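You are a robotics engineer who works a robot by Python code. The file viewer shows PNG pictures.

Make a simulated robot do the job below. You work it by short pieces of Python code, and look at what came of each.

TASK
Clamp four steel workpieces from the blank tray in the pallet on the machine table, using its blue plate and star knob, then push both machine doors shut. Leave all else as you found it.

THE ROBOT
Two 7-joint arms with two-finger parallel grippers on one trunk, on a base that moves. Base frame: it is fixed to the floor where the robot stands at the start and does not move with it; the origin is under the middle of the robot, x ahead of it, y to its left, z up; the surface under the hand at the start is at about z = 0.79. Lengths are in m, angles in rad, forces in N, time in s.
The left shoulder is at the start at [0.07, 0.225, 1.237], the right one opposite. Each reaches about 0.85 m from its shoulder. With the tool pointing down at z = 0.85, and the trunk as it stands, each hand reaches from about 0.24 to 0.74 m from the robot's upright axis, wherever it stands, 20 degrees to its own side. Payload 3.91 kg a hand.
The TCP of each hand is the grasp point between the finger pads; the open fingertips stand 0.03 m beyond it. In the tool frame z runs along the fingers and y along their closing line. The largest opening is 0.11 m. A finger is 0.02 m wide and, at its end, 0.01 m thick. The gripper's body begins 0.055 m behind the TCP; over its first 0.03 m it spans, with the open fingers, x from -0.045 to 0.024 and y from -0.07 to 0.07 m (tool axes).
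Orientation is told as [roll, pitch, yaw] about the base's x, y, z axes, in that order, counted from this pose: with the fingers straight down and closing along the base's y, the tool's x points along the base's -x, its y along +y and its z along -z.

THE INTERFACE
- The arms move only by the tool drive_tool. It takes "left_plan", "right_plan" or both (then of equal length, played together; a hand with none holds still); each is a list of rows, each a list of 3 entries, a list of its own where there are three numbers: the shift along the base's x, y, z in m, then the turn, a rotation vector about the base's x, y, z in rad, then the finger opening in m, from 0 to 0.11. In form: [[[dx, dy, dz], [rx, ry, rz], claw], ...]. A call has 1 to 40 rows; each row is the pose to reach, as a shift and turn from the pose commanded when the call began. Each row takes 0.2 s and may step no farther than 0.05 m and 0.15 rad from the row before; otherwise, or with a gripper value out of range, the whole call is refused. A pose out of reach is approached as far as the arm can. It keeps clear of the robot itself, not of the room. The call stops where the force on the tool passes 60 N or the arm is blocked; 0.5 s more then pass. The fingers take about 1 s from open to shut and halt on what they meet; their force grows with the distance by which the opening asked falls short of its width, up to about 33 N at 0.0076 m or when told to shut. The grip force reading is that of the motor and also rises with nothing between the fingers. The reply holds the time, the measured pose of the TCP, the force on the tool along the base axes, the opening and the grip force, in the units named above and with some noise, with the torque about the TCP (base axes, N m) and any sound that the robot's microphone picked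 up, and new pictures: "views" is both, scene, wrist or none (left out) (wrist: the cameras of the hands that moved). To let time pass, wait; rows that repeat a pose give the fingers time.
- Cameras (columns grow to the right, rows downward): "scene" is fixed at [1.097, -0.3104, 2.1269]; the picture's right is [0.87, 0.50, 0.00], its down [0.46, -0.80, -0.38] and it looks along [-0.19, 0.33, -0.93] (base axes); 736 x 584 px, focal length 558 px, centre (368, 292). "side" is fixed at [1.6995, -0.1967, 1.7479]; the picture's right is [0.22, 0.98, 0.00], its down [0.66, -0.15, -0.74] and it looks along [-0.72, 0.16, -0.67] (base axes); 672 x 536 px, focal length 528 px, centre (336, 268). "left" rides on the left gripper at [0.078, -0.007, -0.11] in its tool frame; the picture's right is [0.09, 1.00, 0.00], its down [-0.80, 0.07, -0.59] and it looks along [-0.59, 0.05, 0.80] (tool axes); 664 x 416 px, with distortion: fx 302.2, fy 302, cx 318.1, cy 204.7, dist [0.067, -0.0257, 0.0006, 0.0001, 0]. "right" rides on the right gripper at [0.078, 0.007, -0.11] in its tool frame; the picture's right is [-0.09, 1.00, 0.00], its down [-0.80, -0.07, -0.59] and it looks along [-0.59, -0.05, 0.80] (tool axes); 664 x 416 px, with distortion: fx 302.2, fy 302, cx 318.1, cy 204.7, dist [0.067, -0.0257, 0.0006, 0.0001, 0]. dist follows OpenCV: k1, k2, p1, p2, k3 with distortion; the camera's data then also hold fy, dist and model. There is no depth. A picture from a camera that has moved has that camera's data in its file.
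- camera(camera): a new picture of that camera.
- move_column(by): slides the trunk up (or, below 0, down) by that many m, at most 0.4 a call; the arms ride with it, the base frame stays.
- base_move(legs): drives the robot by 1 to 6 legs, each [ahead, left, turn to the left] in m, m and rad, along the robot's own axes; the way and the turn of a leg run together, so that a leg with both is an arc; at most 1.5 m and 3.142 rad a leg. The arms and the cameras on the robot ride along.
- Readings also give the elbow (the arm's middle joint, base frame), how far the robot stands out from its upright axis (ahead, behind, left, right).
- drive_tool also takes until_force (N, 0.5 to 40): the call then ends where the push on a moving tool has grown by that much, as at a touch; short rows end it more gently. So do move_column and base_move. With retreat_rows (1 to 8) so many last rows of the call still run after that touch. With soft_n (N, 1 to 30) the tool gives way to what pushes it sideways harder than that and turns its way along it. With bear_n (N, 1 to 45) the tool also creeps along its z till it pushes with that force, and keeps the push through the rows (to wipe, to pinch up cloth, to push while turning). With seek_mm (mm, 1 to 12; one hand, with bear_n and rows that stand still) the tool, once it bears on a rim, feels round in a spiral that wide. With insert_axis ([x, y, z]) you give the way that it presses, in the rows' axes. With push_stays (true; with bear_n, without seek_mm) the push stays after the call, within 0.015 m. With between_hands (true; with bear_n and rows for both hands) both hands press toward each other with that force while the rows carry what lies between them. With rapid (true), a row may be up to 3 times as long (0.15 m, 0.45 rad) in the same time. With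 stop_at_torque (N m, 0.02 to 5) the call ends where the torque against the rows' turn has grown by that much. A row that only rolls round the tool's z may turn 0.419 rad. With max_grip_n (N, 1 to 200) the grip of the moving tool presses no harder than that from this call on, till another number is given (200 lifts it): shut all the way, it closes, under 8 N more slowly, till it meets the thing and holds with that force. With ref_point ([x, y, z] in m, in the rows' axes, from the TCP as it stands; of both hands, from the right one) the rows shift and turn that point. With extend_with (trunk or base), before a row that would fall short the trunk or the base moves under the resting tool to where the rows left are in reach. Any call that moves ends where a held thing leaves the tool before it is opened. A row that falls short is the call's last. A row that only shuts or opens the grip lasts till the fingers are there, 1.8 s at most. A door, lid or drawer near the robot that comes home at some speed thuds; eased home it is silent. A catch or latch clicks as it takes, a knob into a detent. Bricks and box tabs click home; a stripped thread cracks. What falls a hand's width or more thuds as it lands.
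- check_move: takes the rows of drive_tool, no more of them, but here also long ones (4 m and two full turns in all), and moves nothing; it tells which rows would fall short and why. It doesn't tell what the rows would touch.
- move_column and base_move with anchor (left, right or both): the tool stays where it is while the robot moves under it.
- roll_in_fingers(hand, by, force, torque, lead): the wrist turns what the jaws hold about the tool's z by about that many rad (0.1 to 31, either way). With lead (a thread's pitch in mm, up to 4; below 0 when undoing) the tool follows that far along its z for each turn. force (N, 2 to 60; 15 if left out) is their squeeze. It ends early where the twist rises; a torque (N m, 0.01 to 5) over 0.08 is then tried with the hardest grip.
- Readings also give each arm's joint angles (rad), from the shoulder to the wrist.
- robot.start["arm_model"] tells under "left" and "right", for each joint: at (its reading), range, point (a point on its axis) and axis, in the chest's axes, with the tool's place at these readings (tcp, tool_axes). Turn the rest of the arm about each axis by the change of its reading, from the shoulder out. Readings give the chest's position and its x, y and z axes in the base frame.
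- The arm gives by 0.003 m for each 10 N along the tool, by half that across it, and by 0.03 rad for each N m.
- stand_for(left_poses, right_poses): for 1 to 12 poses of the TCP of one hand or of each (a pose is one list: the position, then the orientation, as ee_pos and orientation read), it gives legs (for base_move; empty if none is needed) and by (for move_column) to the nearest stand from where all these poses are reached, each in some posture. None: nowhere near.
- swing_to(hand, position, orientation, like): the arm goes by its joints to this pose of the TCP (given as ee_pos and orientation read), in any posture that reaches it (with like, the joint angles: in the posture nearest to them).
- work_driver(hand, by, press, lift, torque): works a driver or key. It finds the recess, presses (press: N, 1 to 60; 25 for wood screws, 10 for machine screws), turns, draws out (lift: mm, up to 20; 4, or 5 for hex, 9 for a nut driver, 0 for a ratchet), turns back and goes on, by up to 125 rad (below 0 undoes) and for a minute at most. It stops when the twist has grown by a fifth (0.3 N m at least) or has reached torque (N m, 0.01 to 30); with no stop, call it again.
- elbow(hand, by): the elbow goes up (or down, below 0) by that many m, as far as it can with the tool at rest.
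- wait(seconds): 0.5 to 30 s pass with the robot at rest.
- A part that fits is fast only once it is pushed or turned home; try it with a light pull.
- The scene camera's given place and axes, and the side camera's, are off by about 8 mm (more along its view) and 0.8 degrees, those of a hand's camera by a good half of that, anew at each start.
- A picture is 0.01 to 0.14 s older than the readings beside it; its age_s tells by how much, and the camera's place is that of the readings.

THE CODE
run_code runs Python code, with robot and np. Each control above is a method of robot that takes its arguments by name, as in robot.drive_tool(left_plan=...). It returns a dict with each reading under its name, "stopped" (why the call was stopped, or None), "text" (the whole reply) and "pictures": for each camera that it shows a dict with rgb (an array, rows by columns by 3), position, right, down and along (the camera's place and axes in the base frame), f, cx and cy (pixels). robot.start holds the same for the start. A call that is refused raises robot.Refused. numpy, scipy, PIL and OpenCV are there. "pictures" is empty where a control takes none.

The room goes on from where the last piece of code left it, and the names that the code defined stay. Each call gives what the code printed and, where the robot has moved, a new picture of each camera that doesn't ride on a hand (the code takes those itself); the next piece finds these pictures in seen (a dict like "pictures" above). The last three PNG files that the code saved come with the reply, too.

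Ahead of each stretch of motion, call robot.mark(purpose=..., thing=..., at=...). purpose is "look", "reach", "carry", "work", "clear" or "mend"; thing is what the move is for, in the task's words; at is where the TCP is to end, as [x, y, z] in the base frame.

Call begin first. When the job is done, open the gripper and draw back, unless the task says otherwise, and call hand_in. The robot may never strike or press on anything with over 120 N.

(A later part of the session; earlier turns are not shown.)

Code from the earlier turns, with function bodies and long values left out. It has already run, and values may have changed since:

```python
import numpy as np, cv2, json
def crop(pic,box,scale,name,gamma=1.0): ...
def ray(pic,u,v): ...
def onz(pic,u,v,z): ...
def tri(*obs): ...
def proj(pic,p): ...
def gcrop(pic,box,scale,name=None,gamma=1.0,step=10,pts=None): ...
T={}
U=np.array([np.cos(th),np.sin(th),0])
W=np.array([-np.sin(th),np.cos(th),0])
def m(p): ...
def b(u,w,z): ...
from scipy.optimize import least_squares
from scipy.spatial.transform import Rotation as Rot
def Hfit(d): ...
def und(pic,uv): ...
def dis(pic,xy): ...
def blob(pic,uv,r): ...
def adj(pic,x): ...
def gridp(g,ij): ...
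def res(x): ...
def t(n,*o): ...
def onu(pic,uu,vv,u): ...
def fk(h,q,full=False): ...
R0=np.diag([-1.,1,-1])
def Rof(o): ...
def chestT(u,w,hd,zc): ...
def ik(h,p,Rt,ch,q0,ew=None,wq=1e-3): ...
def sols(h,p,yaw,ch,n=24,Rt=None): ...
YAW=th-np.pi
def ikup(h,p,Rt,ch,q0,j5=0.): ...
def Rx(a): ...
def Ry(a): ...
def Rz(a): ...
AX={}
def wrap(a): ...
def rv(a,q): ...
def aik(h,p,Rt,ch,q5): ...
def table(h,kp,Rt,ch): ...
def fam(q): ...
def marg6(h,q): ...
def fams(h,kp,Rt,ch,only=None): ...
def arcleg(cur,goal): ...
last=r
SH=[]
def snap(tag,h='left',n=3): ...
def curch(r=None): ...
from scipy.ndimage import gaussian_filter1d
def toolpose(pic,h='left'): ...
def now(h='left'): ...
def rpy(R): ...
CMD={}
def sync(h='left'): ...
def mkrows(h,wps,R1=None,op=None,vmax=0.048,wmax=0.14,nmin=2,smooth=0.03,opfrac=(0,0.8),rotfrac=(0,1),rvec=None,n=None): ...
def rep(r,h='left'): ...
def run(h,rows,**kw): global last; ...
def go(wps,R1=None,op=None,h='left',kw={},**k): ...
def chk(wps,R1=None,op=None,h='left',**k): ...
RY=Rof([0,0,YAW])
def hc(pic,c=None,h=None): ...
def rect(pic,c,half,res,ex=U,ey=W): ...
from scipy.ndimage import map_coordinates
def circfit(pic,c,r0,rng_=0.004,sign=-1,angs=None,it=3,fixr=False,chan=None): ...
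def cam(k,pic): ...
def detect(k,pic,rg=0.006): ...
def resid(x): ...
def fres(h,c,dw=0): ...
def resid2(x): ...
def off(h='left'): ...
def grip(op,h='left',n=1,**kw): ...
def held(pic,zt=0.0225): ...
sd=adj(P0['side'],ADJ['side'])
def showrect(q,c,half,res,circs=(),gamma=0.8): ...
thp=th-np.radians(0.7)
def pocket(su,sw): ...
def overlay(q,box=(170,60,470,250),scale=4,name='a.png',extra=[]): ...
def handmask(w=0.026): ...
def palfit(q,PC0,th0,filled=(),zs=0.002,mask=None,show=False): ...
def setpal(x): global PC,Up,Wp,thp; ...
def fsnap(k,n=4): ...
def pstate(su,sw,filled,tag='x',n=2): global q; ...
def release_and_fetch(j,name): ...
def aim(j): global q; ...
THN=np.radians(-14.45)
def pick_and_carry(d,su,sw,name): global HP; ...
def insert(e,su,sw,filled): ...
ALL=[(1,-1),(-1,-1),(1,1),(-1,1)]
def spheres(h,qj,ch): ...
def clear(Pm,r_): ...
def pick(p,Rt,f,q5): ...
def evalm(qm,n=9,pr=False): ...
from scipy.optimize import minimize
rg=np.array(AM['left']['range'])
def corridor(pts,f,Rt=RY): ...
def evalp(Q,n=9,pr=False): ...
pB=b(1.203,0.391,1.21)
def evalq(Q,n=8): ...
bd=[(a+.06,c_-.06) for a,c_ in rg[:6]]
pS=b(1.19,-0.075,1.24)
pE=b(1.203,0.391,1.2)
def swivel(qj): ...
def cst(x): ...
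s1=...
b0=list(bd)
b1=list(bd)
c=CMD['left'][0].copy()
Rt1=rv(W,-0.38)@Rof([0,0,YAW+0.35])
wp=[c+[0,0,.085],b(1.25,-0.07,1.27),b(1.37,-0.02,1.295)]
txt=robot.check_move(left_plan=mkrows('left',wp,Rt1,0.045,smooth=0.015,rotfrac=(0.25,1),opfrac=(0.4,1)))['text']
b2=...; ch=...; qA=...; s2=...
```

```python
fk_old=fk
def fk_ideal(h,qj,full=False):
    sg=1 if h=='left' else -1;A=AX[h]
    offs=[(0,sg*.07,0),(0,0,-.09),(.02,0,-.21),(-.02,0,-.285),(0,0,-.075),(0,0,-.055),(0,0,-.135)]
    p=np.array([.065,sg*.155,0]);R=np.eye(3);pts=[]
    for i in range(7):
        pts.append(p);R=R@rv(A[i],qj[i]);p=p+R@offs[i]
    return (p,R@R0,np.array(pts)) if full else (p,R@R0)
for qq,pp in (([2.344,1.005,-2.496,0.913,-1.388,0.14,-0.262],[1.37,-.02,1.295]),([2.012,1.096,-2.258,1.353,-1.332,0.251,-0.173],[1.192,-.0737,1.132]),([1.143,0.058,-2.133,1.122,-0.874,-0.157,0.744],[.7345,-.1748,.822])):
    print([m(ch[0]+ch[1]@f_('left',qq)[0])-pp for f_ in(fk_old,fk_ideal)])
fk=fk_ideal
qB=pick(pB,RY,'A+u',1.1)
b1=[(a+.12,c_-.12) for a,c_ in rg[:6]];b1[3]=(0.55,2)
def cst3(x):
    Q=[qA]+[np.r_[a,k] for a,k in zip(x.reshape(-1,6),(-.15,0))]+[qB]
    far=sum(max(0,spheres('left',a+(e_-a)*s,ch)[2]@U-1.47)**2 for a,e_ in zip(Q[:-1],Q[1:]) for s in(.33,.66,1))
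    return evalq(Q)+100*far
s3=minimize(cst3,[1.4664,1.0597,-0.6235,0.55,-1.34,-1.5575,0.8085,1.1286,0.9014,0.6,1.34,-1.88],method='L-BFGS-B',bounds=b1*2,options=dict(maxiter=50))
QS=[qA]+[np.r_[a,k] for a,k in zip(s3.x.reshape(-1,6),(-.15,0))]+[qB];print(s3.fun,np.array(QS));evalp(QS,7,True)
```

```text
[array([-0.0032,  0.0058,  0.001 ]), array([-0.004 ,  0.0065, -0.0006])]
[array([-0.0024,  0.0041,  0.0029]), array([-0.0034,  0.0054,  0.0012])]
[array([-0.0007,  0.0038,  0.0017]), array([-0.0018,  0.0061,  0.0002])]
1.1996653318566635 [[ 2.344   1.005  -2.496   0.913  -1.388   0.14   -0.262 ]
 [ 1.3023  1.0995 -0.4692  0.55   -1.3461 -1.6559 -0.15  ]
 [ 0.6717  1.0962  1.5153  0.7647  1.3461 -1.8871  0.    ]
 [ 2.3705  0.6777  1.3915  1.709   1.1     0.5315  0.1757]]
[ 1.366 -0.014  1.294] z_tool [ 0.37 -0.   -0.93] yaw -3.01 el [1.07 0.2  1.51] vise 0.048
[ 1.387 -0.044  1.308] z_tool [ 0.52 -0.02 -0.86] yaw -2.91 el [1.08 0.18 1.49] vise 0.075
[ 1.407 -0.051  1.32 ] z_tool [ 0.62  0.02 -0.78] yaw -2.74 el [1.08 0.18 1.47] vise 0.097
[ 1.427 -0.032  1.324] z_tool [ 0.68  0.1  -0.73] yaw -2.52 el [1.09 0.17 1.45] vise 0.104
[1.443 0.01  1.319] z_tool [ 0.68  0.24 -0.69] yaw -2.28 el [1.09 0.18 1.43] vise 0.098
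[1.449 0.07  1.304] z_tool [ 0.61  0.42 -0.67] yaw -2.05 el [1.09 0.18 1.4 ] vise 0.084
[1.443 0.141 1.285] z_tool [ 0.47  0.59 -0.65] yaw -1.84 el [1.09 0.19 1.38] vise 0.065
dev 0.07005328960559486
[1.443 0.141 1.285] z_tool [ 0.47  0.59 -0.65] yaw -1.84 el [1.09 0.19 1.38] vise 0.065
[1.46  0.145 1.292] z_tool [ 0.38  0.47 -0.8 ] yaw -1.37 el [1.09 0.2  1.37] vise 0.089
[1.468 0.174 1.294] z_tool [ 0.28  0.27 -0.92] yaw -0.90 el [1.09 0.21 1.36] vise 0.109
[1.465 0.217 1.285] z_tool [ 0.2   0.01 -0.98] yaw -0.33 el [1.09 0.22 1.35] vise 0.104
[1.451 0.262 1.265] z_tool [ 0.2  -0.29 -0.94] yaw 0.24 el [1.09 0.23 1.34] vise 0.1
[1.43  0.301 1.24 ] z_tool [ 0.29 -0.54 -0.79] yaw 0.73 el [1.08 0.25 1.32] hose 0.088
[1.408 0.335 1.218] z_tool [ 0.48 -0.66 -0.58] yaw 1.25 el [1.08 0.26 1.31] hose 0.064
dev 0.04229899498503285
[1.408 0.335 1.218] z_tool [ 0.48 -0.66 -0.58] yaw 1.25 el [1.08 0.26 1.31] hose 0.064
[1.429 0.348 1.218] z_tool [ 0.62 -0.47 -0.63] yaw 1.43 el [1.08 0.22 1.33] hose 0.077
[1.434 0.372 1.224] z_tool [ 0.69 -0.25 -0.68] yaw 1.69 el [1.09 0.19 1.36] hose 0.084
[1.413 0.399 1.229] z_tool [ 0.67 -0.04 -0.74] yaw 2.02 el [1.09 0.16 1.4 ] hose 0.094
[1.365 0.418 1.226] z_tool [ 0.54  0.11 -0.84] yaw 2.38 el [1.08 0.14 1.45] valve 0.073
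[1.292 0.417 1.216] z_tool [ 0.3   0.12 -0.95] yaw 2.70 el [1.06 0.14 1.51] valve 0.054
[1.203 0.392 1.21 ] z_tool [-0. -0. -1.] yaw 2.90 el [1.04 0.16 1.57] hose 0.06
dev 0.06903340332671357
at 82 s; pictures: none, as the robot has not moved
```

```python
def swing(h,p,R,like):
    global last
    r=robot.swing_to(hand=h,position=[float(a) for a in p],orientation=[float(a) for a in rpy(R)],like=[float(a) for a in like]);last=r
    CMD[h]=[np.array(p),R,CMD[h][2]]
    if r['stopped']: sync(h)
    rep(r,h);return r
robot.mark(purpose='reach',thing='blue plate',at=b(1.203,0.391,1.11).tolist())
for i,qq in enumerate(QS[1:]):
    s=spheres('left',qq,ch);p,R=(s[2]+b(.003,-.006,0),s[3]) if i<2 else (pB,RY)
    r=swing('left',p,R,qq);snap('sw%d'%i,n=1)
    dq=np.array(r['left_joint angles'])-qq;print('dq',np.round(dq,2))
    if r['stopped'] or abs(dq).max()>0.3: break
p12=snap('platehover');gcrop(p12,(60,0,560,280),3,'a.png',0.7,20)
```

```text
t=85.9 stop: None | m [1.4491 0.1356 1.2844] rpy [ 0.463  0.747 -1.85 ] F [-1.4, -0.1, 0.2] M [-0.02, 0.03, -0.03] w 0.046 g 0.2 
    q [1.302, 1.1, -0.475, 0.553, -1.333, -1.646, -0.162] el [1.091 0.191 1.386] zc 1.4056
dq [-0.    0.   -0.01  0.    0.01  0.01 -0.01]
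Traceback (most recent call last):
  File "code42", line 11, in <module>
    r=swing('left',p,R,qq);snap('sw%d'%i,n=1)
  File "code42", line 4, in swing
    r=robot.swing_to(hand=h,position=[float(a) for a in p],orientation=[float(a) for a in rpy(R)],like=[float(a) for a in like]);last=r
Refused: it found no way there; nothing moved
at 86 s; pictures: scene, side
```

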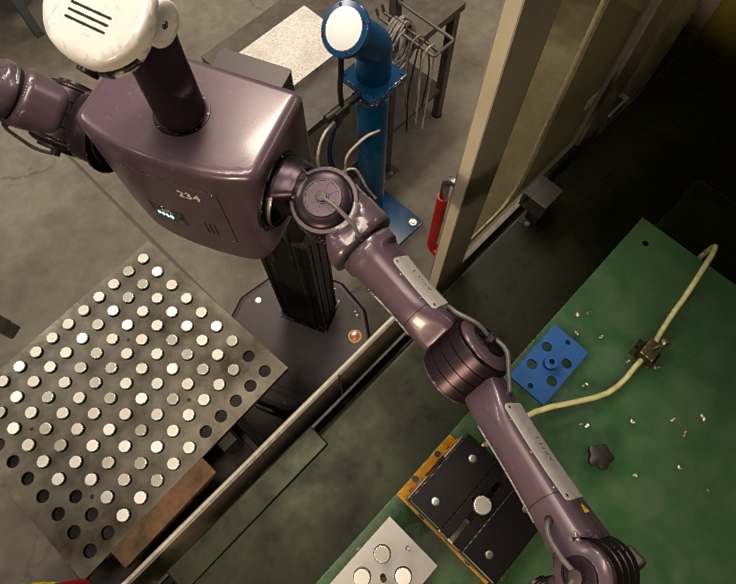

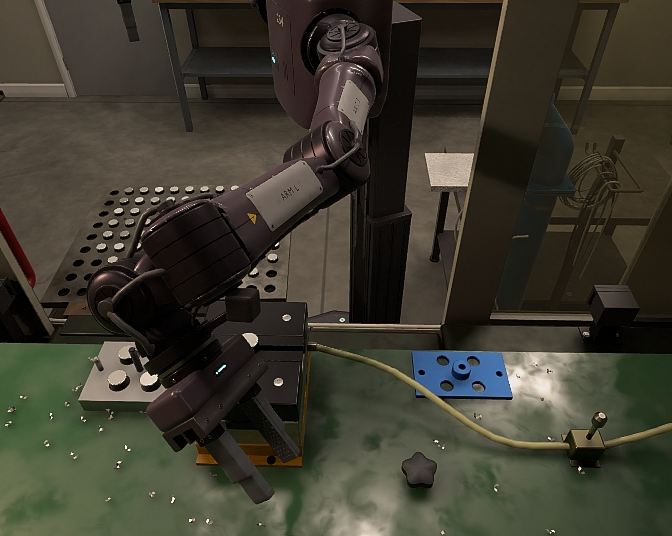

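```python
def segd(p,a,c_):
    s=np.clip((p-a)@(c_-a)/((c_-a)@(c_-a)),0,1);return np.linalg.norm(p-a-s*(c_-a))
def selfd(qj,h='left'):
    tcp,Rt,pt=fk(h,qj,True);c_=tcp+Rt@[.085,-.007,-.122];return min(segd(c_,pt[3],pt[4]),segd(c_,pt[4],pt[5]))
for a,c_ in zip(QS[:-1],QS[1:]): print([round(selfd(a+(c_-a)*s),3) for s in np.linspace(0,1,9)])
qA=np.array(last['left_joint angles'])
def cst4(x):
    Q=[qA,x,qB]
    far=sum(max(0,spheres('left',a+(e_-a)*s,ch)[2]@U-1.49)**2 for a,e_ in zip(Q[:-1],Q[1:]) for s in(.33,.66,1))
    sf=sum(max(0,.085-selfd(a+(e_-a)*s))**2 for a,e_ in zip(Q[:-1],Q[1:]) for s in np.linspace(.1,1,10))
    return evalq(Q)+100*far+2000*sf
b4=list(b1)+[(-2,2)];b4[5]=(-1.6,0)
for x0_ in ([0.9,1.1,1.3,0.7,1.3,-1.3,-1.2],[0.9,1.1,1.3,0.7,1.3,-1.0,0],[0.9,1.1,1.3,0.7,1.3,-1.3,1.2]):
    s4=minimize(cst4,x0_,method='L-BFGS-B',bounds=b4,options=dict(maxiter=50));Q=[qA,s4.x,qB];print(s4.fun,s4.x)
    for a,c_ in zip(Q[:-1],Q[1:]): print([round(selfd(a+(c_-a)*s),3) for s in np.linspace(0,1,9)])
    evalp(Q,5,True)
```

```text
[np.float64(0.109), np.float64(0.109), np.float64(0.109), np.float64(0.109), np.float64(0.109), np.float64(0.104), np.float64(0.094), np.float64(0.079), np.float64(0.063)]
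[np.float64(0.063), np.float64(0.061), np.float64(0.058), np.float64(0.054), np.float64(0.051), np.float64(0.049), np.float64(0.049), np.float64(0.048), np.float64(0.047)]
[np.float64(0.047), np.float64(0.068), np.float64(0.09), np.float64(0.104), np.float64(0.109), np.float64(0.109), np.float64(0.109), np.float64(0.109), np.float64(0.109)]
1.3922016864612332 [ 0.9206  1.1993  1.5347  0.55    1.3461 -1.3853 -2.    ]
[np.float64(0.064), np.float64(0.07), np.float64(0.08), np.float64(0.091), np.float64(0.101), np.float64(0.107), np.float64(0.109), np.float64(0.109), np.float64(0.109)]
[np.float64(0.109), np.float64(0.109), np.float64(0.109), np.float64(0.109), np.float64(0.109), np.float64(0.109), np.float64(0.109), np.float64(0.109), np.float64(0.109)]
[1.444 0.139 1.284] z_tool [ 0.47  0.59 -0.66] yaw -1.85 el [1.09 0.19 1.38] vise 0.065
[1.486 0.156 1.302] z_tool [ 0.39  0.25 -0.88] yaw -1.62 el [1.09 0.21 1.38] vise 0.118
[1.513 0.237 1.307] z_tool [ 0.41 -0.08 -0.91] yaw -1.31 el [1.09 0.23 1.37] vise 0.123
[1.49  0.329 1.255] z_tool [ 0.45 -0.3  -0.84] yaw -0.82 el [1.09 0.25 1.36] vise 0.125
[1.421 0.353 1.177] z_tool [ 0.44 -0.5  -0.75] yaw -0.25 el [1.09 0.27 1.35] table 0.064
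dev 0.09913420894108539
[1.421 0.353 1.177] z_tool [ 0.44 -0.5  -0.75] yaw -0.25 el [1.09 0.27 1.35] table 0.064
[1.439 0.376 1.193] z_tool [ 0.58 -0.24 -0.78] yaw 0.47 el [1.09 0.22 1.37] valve 0.065
[1.409 0.407 1.211] z_tool [ 0.56  0.01 -0.83] yaw 1.24 el [1.09 0.17 1.42] valve 0.079
[1.326 0.421 1.214] z_tool [ 0.35  0.13 -0.93] yaw 2.08 el [1.07 0.15 1.49] valve 0.059
[1.203 0.392 1.21 ] z_tool [-0. -0. -1.] yaw 2.90 el [1.04 0.16 1.57] hose 0.06
dev 0.05986086888111753
1.392201686491239 [ 0.9206  1.1993  1.5347  0.55    1.3461 -1.3853 -2.    ]
[np.float64(0.064), np.float64(0.07), np.float64(0.08), np.float64(0.091), np.float64(0.101), np.float64(0.107), np.float64(0.109), np.float64(0.109), np.float64(0.109)]
[np.float64(0.109), np.float64(0.109), np.float64(0.109), np.float64(0.109), np.float64(0.109), np.float64(0.109), np.float64(0.109), np.float64(0.109), np.float64(0.109)]
[1.444 0.139 1.284] z_tool [ 0.47  0.59 -0.66] yaw -1.85 el [1.09 0.19 1.38] vise 0.065
[1.486 0.156 1.302] z_tool [ 0.39  0.25 -0.88] yaw -1.62 el [1.09 0.21 1.38] vise 0.118
[1.513 0.237 1.307] z_tool [ 0.41 -0.08 -0.91] yaw -1.31 el [1.09 0.23 1.37] vise 0.123
[1.49  0.329 1.255] z_tool [ 0.45 -0.3  -0.84] yaw -0.82 el [1.09 0.25 1.36] vise 0.125
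[1.421 0.353 1.177] z_tool [ 0.44 -0.5  -0.75] yaw -0.25 el [1.09 0.27 1.35] table 0.064
dev 0.09913425883877769
[1.421 0.353 1.177] z_tool [ 0.44 -0.5  -0.75] yaw -0.25 el [1.09 0.27 1.35] table 0.064
[1.439 0.376 1.193] z_tool [ 0.58 -0.24 -0.78] yaw 0.47 el [1.09 0.22 1.37] valve 0.065
[1.409 0.407 1.211] z_tool [ 0.56  0.01 -0.83] yaw 1.24 el [1.09 0.17 1.42] valve 0.079
[1.326 0.421 1.214] z_tool [ 0.35  0.13 -0.93] yaw 2.08 el [1.07 0.15 1.49] valve 0.059
[1.203 0.392 1.21 ] z_tool [-0. -0. -1.] yaw 2.90 el [1.04 0.16 1.57] hose 0.06
dev 0.059861345276254724
1.936072528333872 [ 0.8739  1.1597  1.2003  0.55    1.3461 -1.2105  2.    ]
[np.float64(0.064), np.float64(0.067), np.float64(0.078), np.float64(0.093), np.float64(0.103), np.float64(0.108), np.float64(0.109), np.float64(0.109), np.float64(0.109)]
[np.float64(0.109), np.float64(0.109), np.float64(0.109), np.float64(0.109), np.float64(0.109), np.float64(0.109), np.float64(0.109), np.float64(0.109), np.float64(0.109)]
[1.444 0.139 1.284] z_tool [ 0.47  0.59 -0.66] yaw -1.85 el [1.09 0.19 1.38] vise 0.065
[1.489 0.144 1.292] z_tool [ 0.42  0.29 -0.86] yaw -0.78 el [1.09 0.21 1.37] vise 0.12
[1.526 0.219 1.302] z_tool [ 0.47  0.06 -0.88] yaw 0.71 el [1.09 0.22 1.36] vise 0.116
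[1.507 0.333 1.261] z_tool [ 0.48  0.   -0.88] yaw 2.00 el [1.09 0.24 1.35] vise 0.115
[1.418 0.396 1.176] z_tool [ 0.33 -0.07 -0.94] yaw -2.80 el [1.09 0.26 1.34] table 0.064
dev 0.09965542807605424
[1.418 0.396 1.176] z_tool [ 0.33 -0.07 -0.94] yaw -2.80 el [1.09 0.26 1.34] table 0.064
[1.443 0.409 1.234] z_tool [ 0.54  0.07 -0.84] yaw -3.00 el [1.09 0.21 1.37] valve 0.107
[1.408 0.442 1.263] z_tool [ 0.54  0.22 -0.81] yaw -3.13 el [1.09 0.17 1.42] valve 0.097
[1.32  0.448 1.244] z_tool [ 0.33  0.23 -0.92] yaw 3.08 el [1.07 0.15 1.49] valve 0.058
[1.203 0.392 1.21 ] z_tool [-0. -0. -1.] yaw 2.90 el [1.04 0.16 1.57] hose 0.06
dev 0.0960593622630566
at 86 s; pictures: none, as the robot has not moved
```

```python
qm=np.array([0.95,1.21,1.5,0.6,1.34,-1.3,-1.7]);Q=[qA,qm,qB];evalp(Q,7,True)
robot.mark(purpose='reach',thing='blue plate',at=b(1.203,0.391,1.11).tolist())
for i,qq in enumerate(Q[1:]):
    s=spheres('left',qq,ch);p,R=(s[2]+b(.004,-.005,0),s[3]) if i<1 else (pB,RY)
    r=swing('left',p,R,qq);snap('sw%d'%i,n=1)
    dq=np.array(r['left_joint angles'])-qq;print('dq',np.round(dq,2))
    if r['stopped'] or abs(dq).max()>0.3: break
gcrop(SH[-2],(0,0,664,300),2,'b.png',0.7,20)
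p12=snap('platehover');gcrop(p12,(100,0,600,280),3,'a.png',0.7,20)
```

```text
[1.444 0.139 1.284] z_tool [ 0.47  0.59 -0.66] yaw -1.85 el [1.09 0.19 1.38] vise 0.065
[1.473 0.14  1.299] z_tool [ 0.42  0.36 -0.83] yaw -1.65 el [1.09 0.21 1.38] vise 0.102
[1.504 0.174 1.32 ] z_tool [ 0.43  0.12 -0.89] yaw -1.45 el [1.09 0.22 1.38] vise 0.125
[1.522 0.24  1.326] z_tool [ 0.48 -0.07 -0.88] yaw -1.18 el [1.09 0.23 1.37] vise 0.125
[1.514 0.316 1.302] z_tool [ 0.52 -0.19 -0.83] yaw -0.79 el [1.09 0.24 1.37] vise 0.127
[1.479 0.373 1.249] z_tool [ 0.52 -0.27 -0.81] yaw -0.32 el [1.09 0.26 1.36] vise 0.129
[1.424 0.384 1.189] z_tool [ 0.48 -0.4  -0.78] yaw 0.05 el [1.09 0.27 1.36] valve 0.055
dev 0.11564898379253757
[1.424 0.384 1.189] z_tool [ 0.48 -0.4  -0.78] yaw 0.05 el [1.09 0.27 1.36] valve 0.055
[1.435 0.396 1.196] z_tool [ 0.57 -0.24 -0.79] yaw 0.48 el [1.09 0.24 1.36] valve 0.057
[1.428 0.412 1.207] z_tool [ 0.59 -0.07 -0.8 ] yaw 0.94 el [1.09 0.2  1.39] valve 0.065
[1.4   0.425 1.214] z_tool [ 0.54  0.06 -0.84] yaw 1.42 el [1.09 0.18 1.42] valve 0.066
[1.35  0.431 1.215] z_tool [ 0.42  0.14 -0.9 ] yaw 1.92 el [1.08 0.16 1.47] valve 0.058
[1.283 0.42  1.212] z_tool [ 0.23  0.12 -0.97] yaw 2.43 el [1.06 0.15 1.52] valve 0.052
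[1.203 0.392 1.21 ] z_tool [-0. -0. -1.] yaw 2.90 el [1.04 0.16 1.57] hose 0.06
dev 0.04798963006586263
t=90.9 stop: None | m [1.4301 0.3775 1.188 ] rpy [-0.538 -0.416  0.048] F [-0.5, -0.7, -1.2] M [-0.01, -0.02, -0.01] w 0.046 g 0.0 
    q [0.944, 1.203, 1.489, 0.602, 1.325, -1.307, -1.677] el [1.086 0.266 1.354] zc 1.406
dq [-0.01 -0.01 -0.01  0.   -0.02 -0.01  0.02]
t=94.2 stop: None | m [1.2032 0.3911 1.2094] rpy [ 0.002 -0.003  2.904] F [-0.2, -0.3, -0.2] M [0.05, -0.01, 0.0] w 0.046 g 0.1 
    q [2.367, 0.684, 1.382, 1.709, 1.114, 0.529, 0.175] el [1.039 0.162 1.565] zc 1.4056
dq [-0.    0.01 -0.01 -0.    0.01 -0.   -0.  ]
at 94 s; pictures: scene, side, b.png, a.png
```

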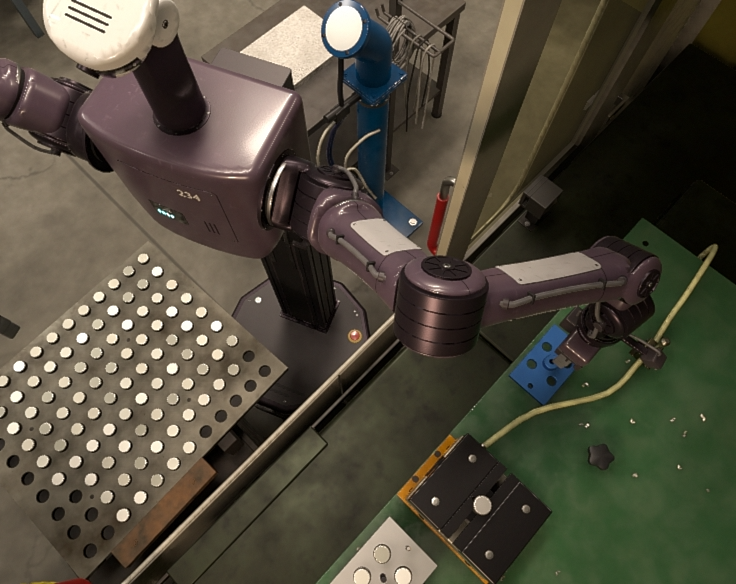

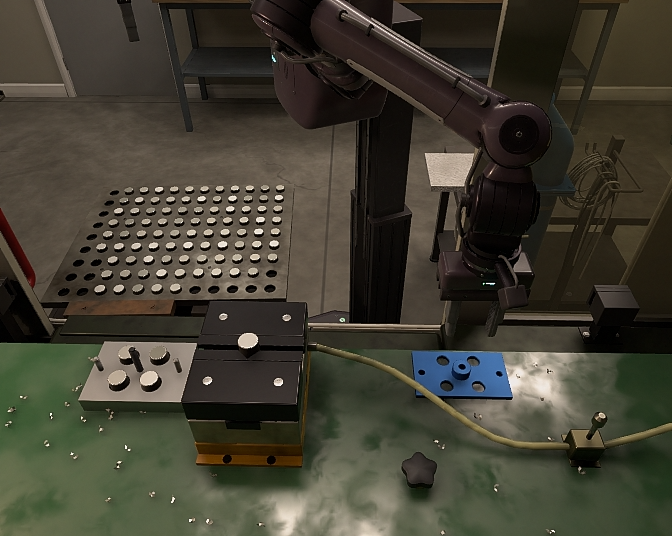

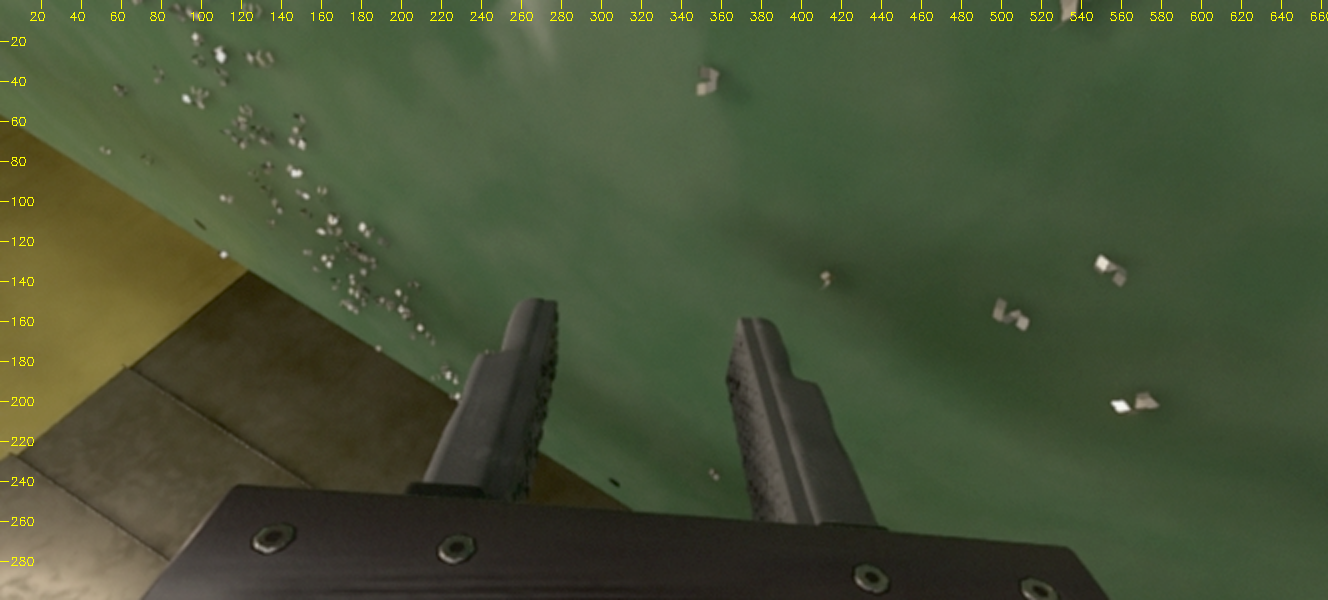

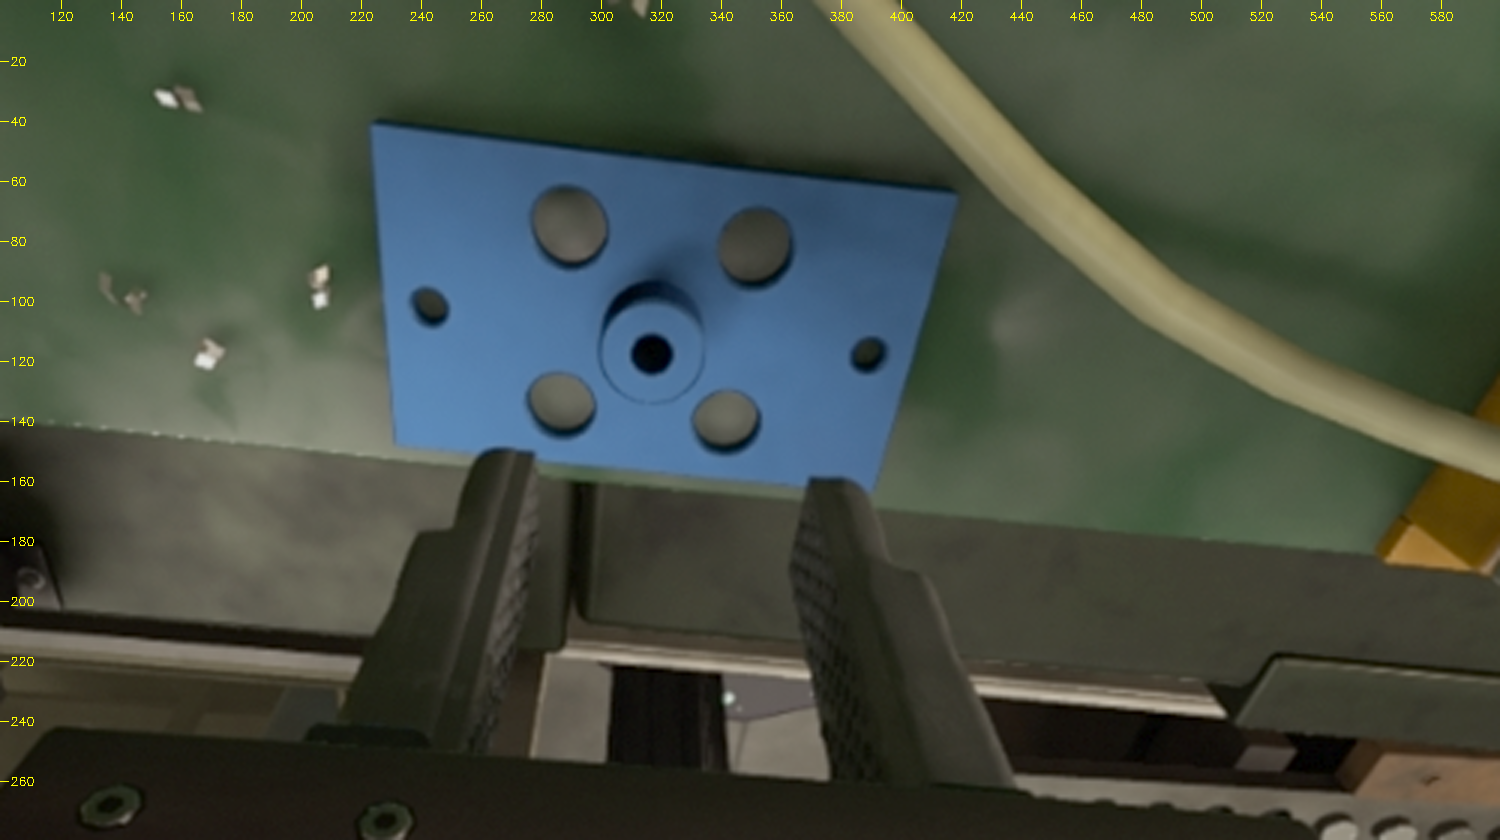

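```python
BL=np.array([-.7,0,1.])
def platefit(q,c0,th0,skip=(),rg=0.004):
    feats=[((0,.06),.005),((0,-.06),.005)]+[((a*.024,c*.024),.01) for a in(1,-1) for c in(1,-1)]
    x=np.r_[c0,th0];Wf=lambda x,p:np.array([x[0]+np.cos(x[3])*p[0]-np.sin(x[3])*p[1],x[1]+np.sin(x[3])*p[0]+np.cos(x[3])*p[1],x[2]])
    for it in range(2):
        ob=[]
        for i,(p,r_) in enumerate(feats):
            if i in skip: continue
            f=circfit(q,Wf(x,p),r_,rg if it==0 else .002,1,chan=BL)
            if f and f[2]<6e-4: ob.append((p,proj(q,f[0]),f[1]))
        s=least_squares(lambda y:np.concatenate([proj(q,Wf(y,p))-uv for p,uv,_ in ob]),x,x_scale=1e-3);x=s.x
    print('plate',m(x[:3]),'th %.2f'%np.degrees(x[3]),'res px',np.round(abs(s.fun).max(),2),'radii',[round(1e3*o[2],1) for o in ob]);return x
q=hc(p12);xp=platefit(q,b(1.203,.391,1.076),thp)
print([m(onz(q,*a,xp[2])) for a in[(223.3,40.5),(418.5,64),(231,147.3)]])
for dz in (.012,.015,.018):
    c=xp[:3]+[0,0,dz];f=circfit(q,c,.005,.003,1);print(dz,m(f[0]-c),f[1:3],np.linalg.norm(onz(q,299.7,115,c[2])-onz(q,334,118,c[2])))
# hose: points along it in the hand picture, matched to the side picture's centre line
hs=np.array([(311,346.5),(340,353),(385,367),(420,390),(445,406),(470,424),(495,438),(520,444.5)],float)
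hs=np.c_[np.linspace(311,520,400),np.interp(np.linspace(311,520,400),hs[:,0],hs[:,1])]
for uv in [(385,2),(415,33),(445,64),(488,101),(530,123)]:
    zz=np.linspace(1.07,1.17,101);ds=[np.linalg.norm(hs-proj(sd,onz(q,*uv,z)),axis=1).min() for z in zz];print(m(onz(q,*uv,zz[np.argmin(ds)])))
```

```text
plate [1.1988 0.3944 1.0754] th -14.53 res px 0.25 radii [np.float64(5.1), np.float64(4.8), np.float64(9.9), np.float64(10.0), np.float64(10.1), np.float64(10.0)]
[array([1.2417, 0.4655, 1.0754]), array([1.2398, 0.3226, 1.0754]), array([1.1583, 0.4674, 1.0754])]
0.012 [-0.0016  0.0001  0.    ] (np.float64(0.005598292803565453), np.float64(0.0001911635736865417)) 0.027187317746140246
0.015 [-0.0005  0.0001  0.    ] (np.float64(0.005531355784492651), np.float64(0.000192011513472009)) 0.026838713379683975
0.018 [0.0006 0.0002 0.    ] (np.float64(0.005453607426727799), np.float64(0.00018986677926989318)) 0.026490109013227695
[1.2753 0.3588 1.091 ]
[1.2612 0.3368 1.096 ]
[1.246  0.3133 1.101 ]
[1.228  0.2812 1.112 ]
[1.2182 0.2521 1.12  ]
at 94 s; pictures: none, as the robot has not moved
```

```python
sh=xp[:3]+[0,0,.033]-q['tp'];c=CMD['left'][0]+sh
chk([c,c+b(-.01,.01,.05),b(1.2,.36,1.25),b(1.21,.2,1.285),b(1.215,-.097,1.285),b(1.215,-.097,1.15)],RY,smooth=0.01)
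r=go([c+[0,0,.04],c],RY,0.04,vmax=0.03,smooth=0.01)
assert r['stopped'] is None and abs(r['left_force'][2])<3
p13=snap('platedown',n=2);q=hc(p13);xp=platefit(q,xp[:3],xp[3],skip=(4,5));print('plate in tool',q['tR'].T@(xp[:3]-q['tp']))
gcrop(p13,(140,50,520,280),3,'a.png',0.7,20)
```

```text
every row is in reach
t=95.6 stop: None | m [1.2001 0.3929 1.1082] rpy [-0.003 -0.     2.904] F [-0.4, 1.2, 0.3] M [-0.02, -0.01, 0.02] w 0.04 g 0.1 
    q [2.241, 0.836, 1.627, 1.698, 0.939, 0.354, 0.113] el [1.067 0.179 1.522] zc 1.4057
     left joints allow a turn about the tool's z of : [3.316, -3.142]
plate [1.2013 0.3922 1.0764] th -14.74 res px 0.93 radii [np.float64(5.3), np.float64(4.9), np.float64(9.7)]
plate in tool [0.0011 0.0008 0.0318]
at 96 s; pictures: scene, side, a.png
```

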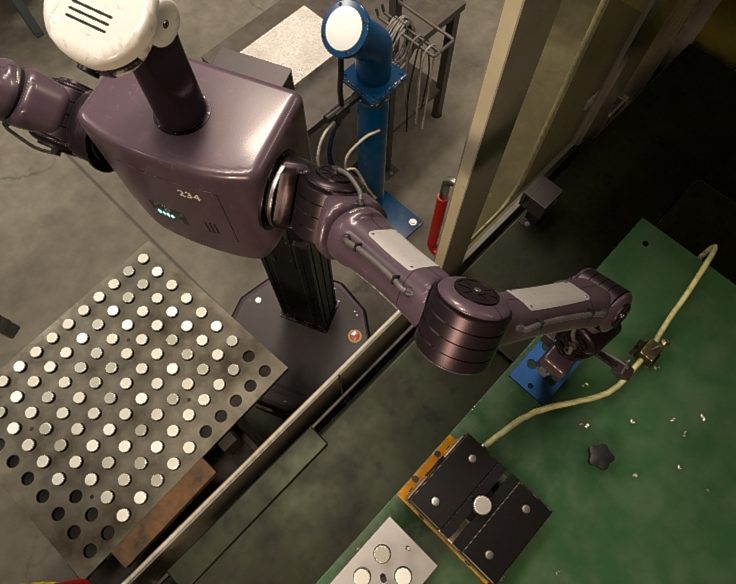

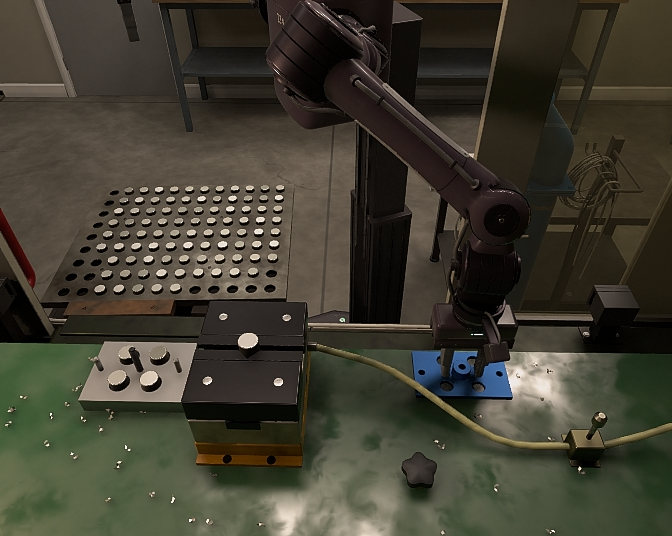

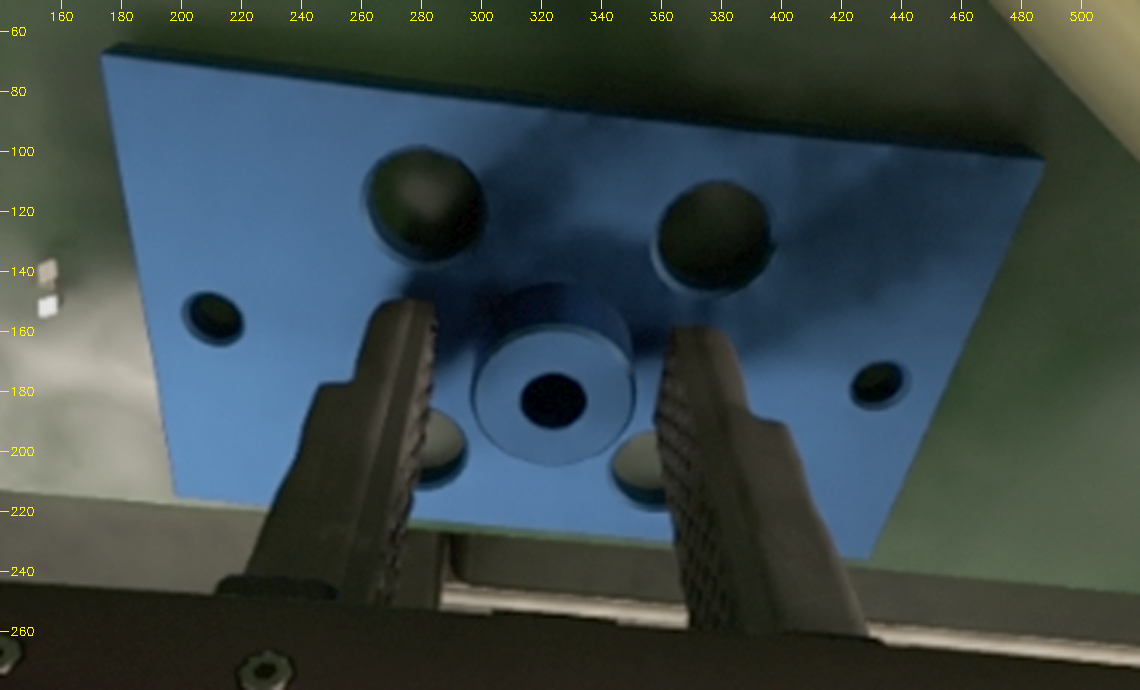

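```python
r=grip(0.0);assert 0.022<r['left_width']<0.028
p14=snap('plategrip',n=2)
c=CMD['left'][0].copy();PCN=b(1.2153,-0.097,1.0957)
robot.mark(purpose='carry',thing='blue plate onto the pallet',at=(PCN+[0,0,.052]).tolist())
r=go([c+b(-.012,.012,.04),b(1.19,.39,1.22),b(1.205,.25,1.295),b(1.2143,-.097,1.30),b(1.2143,-.097,1.197)],RY,smooth=0.014,vmax=0.04)
p15=snap('platehover2');gcrop(p15,(140,30,520,280),3,'a.png',0.7,20)
s=fsnap('side',2);gcrop(s,(40,300,220,420),7,'b.png',0.7)
```

```text
t=96.3 stop: None | m [1.1998 0.3938 1.108 ] rpy [ 0.002 -0.002  2.902] F [0.9, -0.8, 0.4] M [-0.14, 0.09, 0.02] w 0.0275 g 33.4 
    q [2.243, 0.836, 1.621, 1.696, 0.944, 0.356, 0.113] el [1.066 0.179 1.522] zc 1.4057
     left_mean force : [0.08, -0.3, 0.15]
     right_mean force : [0.02, 0.03, -0.01]
     left joints allow a turn about the tool's z of : [3.316, -3.142]
t=100.8 stop: None | m [ 1.216  -0.0958  1.196 ] rpy [-0.004 -0.003  2.902] F [-0.1, -0.2, -3.1] M [0.04, 0.0, -0.02] w 0.0276 g 32.6 
    q [2.098, 0.106, 2.192, 1.288, 1.049, 0.684, 1.342] el [ 0.937 -0.     1.544] zc 1.4064
     left joints allow a turn about the tool's z of : [4.538, -1.92]
at 101 s; pictures: scene, side, a.png, b.png
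```

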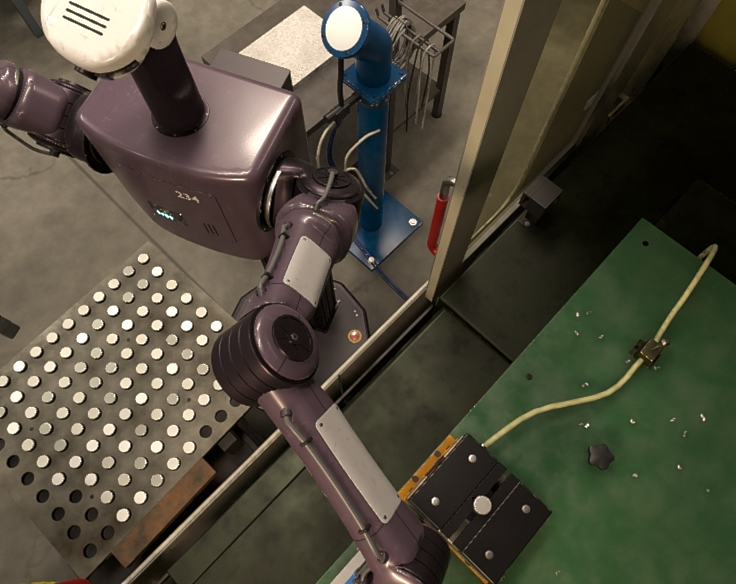

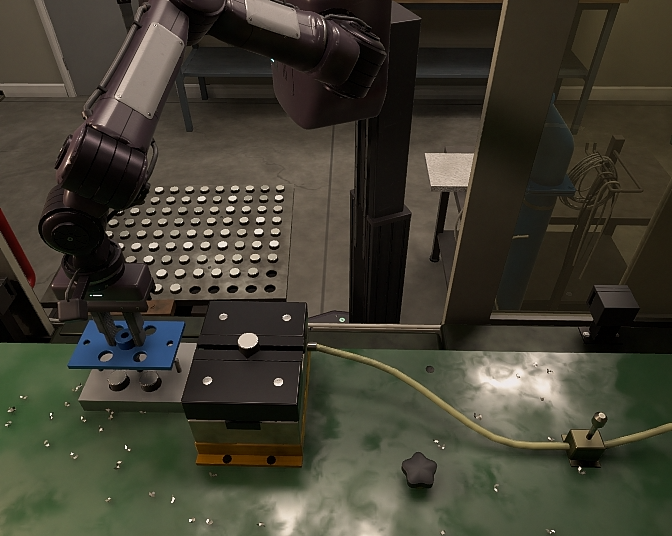

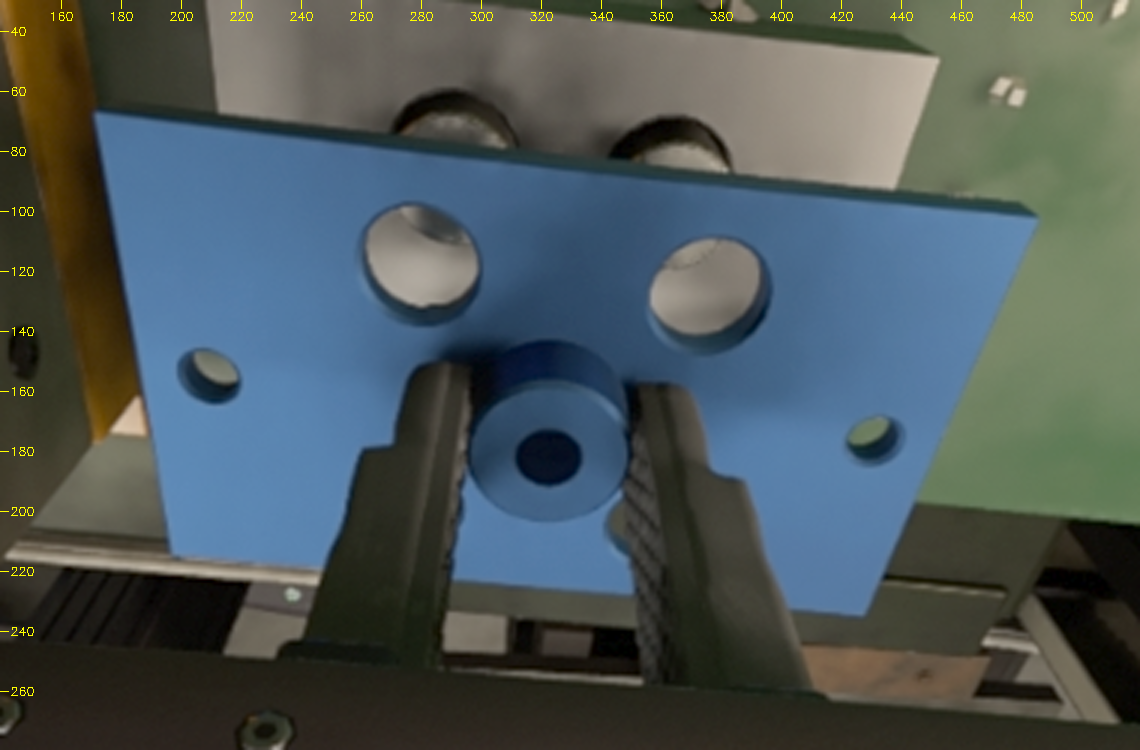

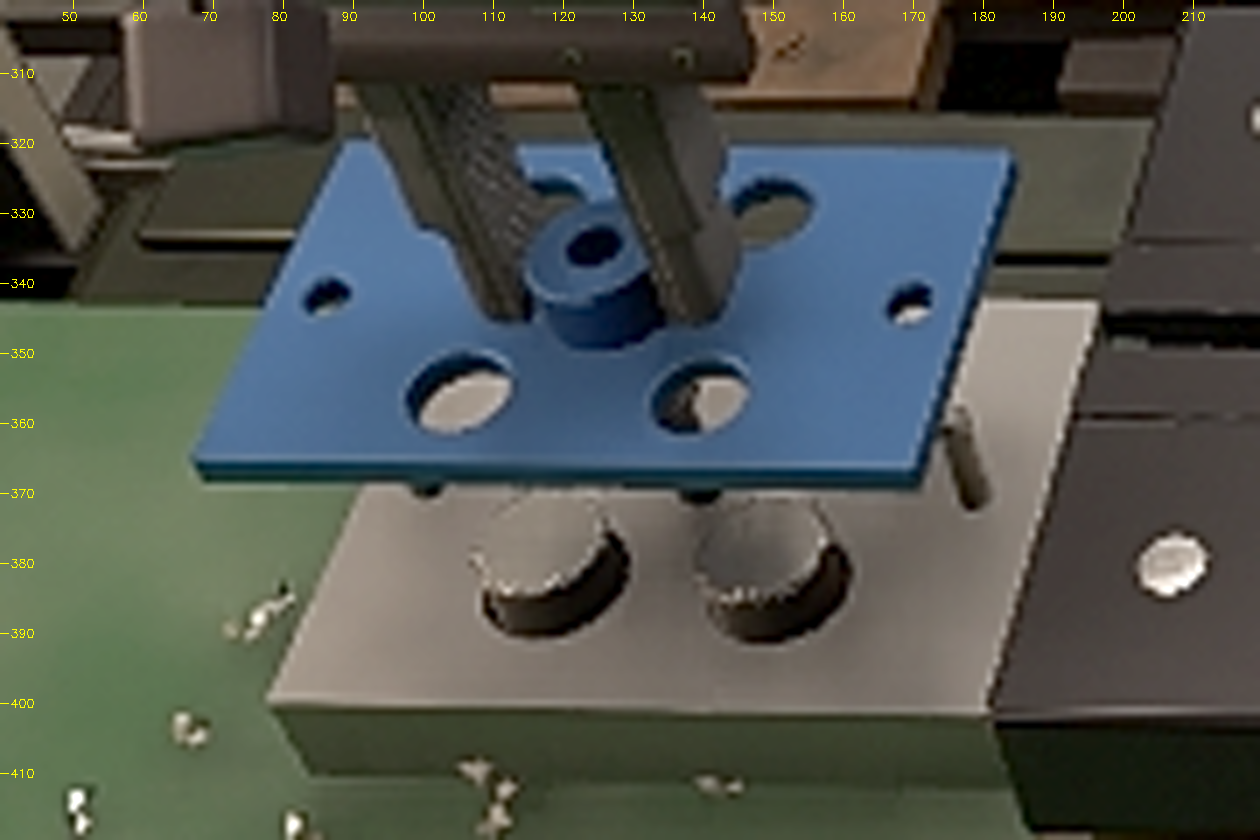

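```python
PM=np.zeros((416,664),np.uint8);cv2.fillPoly(PM,[np.array([(165,62),(480,93),(492,100),(432,240),(432,416),(190,416),(190,216)])],1)
def platepose(q,c0,th0):
    # 6-DOF fit of the plate's outline (top face) and holes
    g=q['rgb'].astype(float)@BL;M=handmask(q['w']);pts=[];nr=[];sg=[]
    for s_ in(1,-1):
        for c in np.linspace(-.066,.066,23): pts.append((s_*.042,c));nr.append((s_,0));sg.append(-1)
        for c in np.linspace(-.037,.037,15): pts.append((c,s_*.072));nr.append((0,s_));sg.append(-1)
    for cc,r_ in (((0,.06),.005),((0,-.06),.005),((.024,.024),.01),((.024,-.024),.01)):
        for an in np.linspace(-1,1,5): pts.append((cc[0]+r_*np.cos(an),cc[1]+r_*np.sin(an)));nr.append((np.cos(an),np.sin(an)));sg.append(1)
    pts=np.c_[pts,np.zeros(len(pts))];nr=np.c_[nr,np.zeros(len(nr))];sg=np.array(sg);x=np.r_[c0,0,0,th0]
    RR=lambda x:Rot.from_euler('xyz',x[3:]).as_matrix()
    for rg_ in(.003,.0015,.001):
        tt=np.linspace(-rg_,rg_,41);uv=proj(q,x[:3]+(pts[:,None]+nr[:,None]*tt[None,:,None]).reshape(-1,3)@RR(x).T)
        ok=(map_coordinates(M,[uv[:,1],uv[:,0]],order=0,cval=1).reshape(len(pts),-1).max(1)==0)
        dv=gaussian_filter1d(map_coordinates(g,[uv[:,1],uv[:,0]],order=3).reshape(len(pts),-1),0.0003/(rg_/20),axis=1,order=1,mode='nearest')*sg[:,None]
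        e=uv.reshape(len(pts),-1,2)[np.arange(len(pts)),dv.argmax(1)][ok];n_=und(q,e);D=q['along']+n_[:,:1]*q['right']+n_[:,1:]*q['down']
        def f(y):
            R=RR(y);o=R.T@(q['position']-y[:3]);Dl=D@R;E=o-Dl*(o[2]/Dl[:,2:]);return ((E-pts[ok])*nr[ok]).sum(1)
        s=least_squares(f,x,loss='soft_l1',f_scale=2e-4,x_scale=1e-3);x=s.x
    print('platepose',m(x[:3]),np.round(np.degrees(x[3:]),2),'res %.2f'%(1e3*np.percentile(abs(s.fun),80)),'in tool',q['tR'].T@(x[:3]-q['tp']));return x
for p_ in (p13,p14,p15):
    q=hc(p_);xl=platepose(q,q['tp']+q['tR']@[.0012,0,.032],thp)
x=palfit(q,PCN,THN,filled=ALL,mask=PM);setpal(x)
print('pallet - plate',m(x[:3]-xl[:3]),np.degrees(x[3]-xl[5]))
# side camera: plate holes vs pins
zt=T['pk_nl'][2]+(xl[2]-x[2]);hl=onz(sd,169.3,343,zt);hr=onz(sd,86,342,zt);print('side',m((hl+hr)/2),np.linalg.norm(hl-hr),m(hl-hr),'stud',m(T['stud_top']),m(T['pinL_top']))
_=overlay(q,(180,0,480,160),4)
```

```text
platepose [1.2009 0.3922 1.076 ] [ -0.37   0.13 -14.35] res 0.15 in tool [0.0008 0.0007 0.0322]
platepose [1.2008 0.3937 1.0752] [ -0.24   0.05 -14.48] res 0.15 in tool [0.001  0.0001 0.0328]
platepose [ 1.217  -0.0957  1.1634] [  0.25   0.25 -14.49] res 0.17 in tool [0.0011 0.0001 0.0326]
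palfit [ 1.2151 -0.0957  1.0956] th -14.53 n 60 res 0.10 mm
pallet - plate [-0.002  -0.     -0.0678] -0.04084192564363448
side [ 1.2184 -0.0995  1.1645] 0.12027900210091808 [0.0012 0.1203 0.    ] stud [ 1.2156 -0.0996  1.1464] [ 1.2169 -0.0395  1.124 ]
at 101 s; pictures: a.png
```

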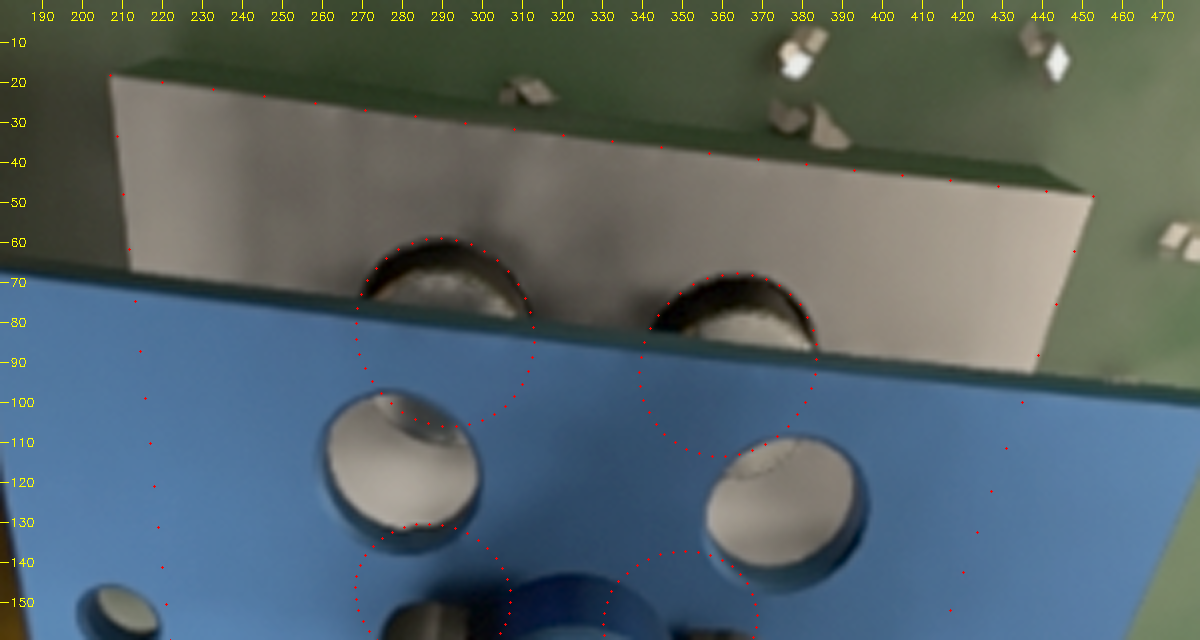

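```python
d=x[:3]-xl[:3]
rows=[[[d[0],d[1],-z],[0,0,0],0.0] for z in (.003,.008,.013,.018,.023,.028)]
r=run('left',rows,until_force=7)
def plstate():
    global q,xl,x
    q=hc(snap('pl',n=2));xl=platepose(q,q['tp']+q['tR']@[.0011,0,.0326],THN);x=palfit(q,PCN,THN,filled=ALL,mask=PM);setpal(x)
    print('pallet - plate',m(x[:3]-xl[:3]),np.degrees(x[3]-xl[5]));return x[:3]-xl[:3]
d=plstate()
if r['stopped'] is None and np.linalg.norm(d[:2])<0.0015:
    H=-d[2]-0.020
    rows=[[[d[0]*.7,d[1]*.7,-z],[0,0,0],0.0] for z in list(np.linspace(.002,H,6))+[H+.003,H+.006]]
    r=run('left',rows,until_force=9);d=plstate()
gcrop(q,(140,10,520,280),3,'a.png',0.7,20)
s=fsnap('side',2);gcrop(s,(40,300,220,420),7,'b.png',0.7)
```

```text
t=102.4 stop: None | m [ 1.2141 -0.0974  1.1672] rpy [-0.004 -0.003  2.903] F [0.6, 0.4, -2.5] M [0.02, 0.02, 0.01] w 0.0276 g 33.0 
    q [2.044, 0.101, 2.208, 1.293, 1.019, 0.632, 1.332] el [ 0.938 -0.008  1.531] zc 1.4064
     left joints allow a turn about the tool's z of : [4.538, -1.92]
platepose [ 1.215  -0.0974  1.1345] [  0.19   0.13 -14.44] res 0.18 in tool [0.001  0.0001 0.0327]
palfit [ 1.2157 -0.0967  1.0948] th -14.48 n 49 res 0.10 mm
pallet - plate [ 0.0007  0.0006 -0.0397] -0.046743162240116515
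t=104.7 stop: stopped in row 8 (left hand): the force on the tool changed by as much as was asked; the commanded pose now lies on the row's line, as far along as the tool got | m [ 1.2137 -0.0975  1.1494] rpy [-0.002  0.     2.904] F [2.1, 1.1, 0.0] M [-0.06, 0.01, 0.0] w 0.0276 g 33.3 
    q [2.005, 0.11, 2.222, 1.283, 1.0, 0.602, 1.325] el [ 0.942 -0.011  1.52 ] zc 1.4055
     left joints allow a turn about the tool's z of : [4.538, -1.92]
     stopped in row 8 (left hand) : the force on the tool changed by as much as was asked; the commanded pose now lies on the row's line, as far along as the tool got
platepose [ 1.2147 -0.0975  1.1166] [ -0.13   0.15 -14.34] res 0.23 in tool [0.001  0.0001 0.0327]
palfit [ 1.215  -0.097   1.0954] th -14.41 n 34 res 0.05 mm
pallet - plate [ 0.0003  0.0005 -0.0212] -0.06938611082362682
at 105 s; pictures: scene, side, a.png, b.png
```

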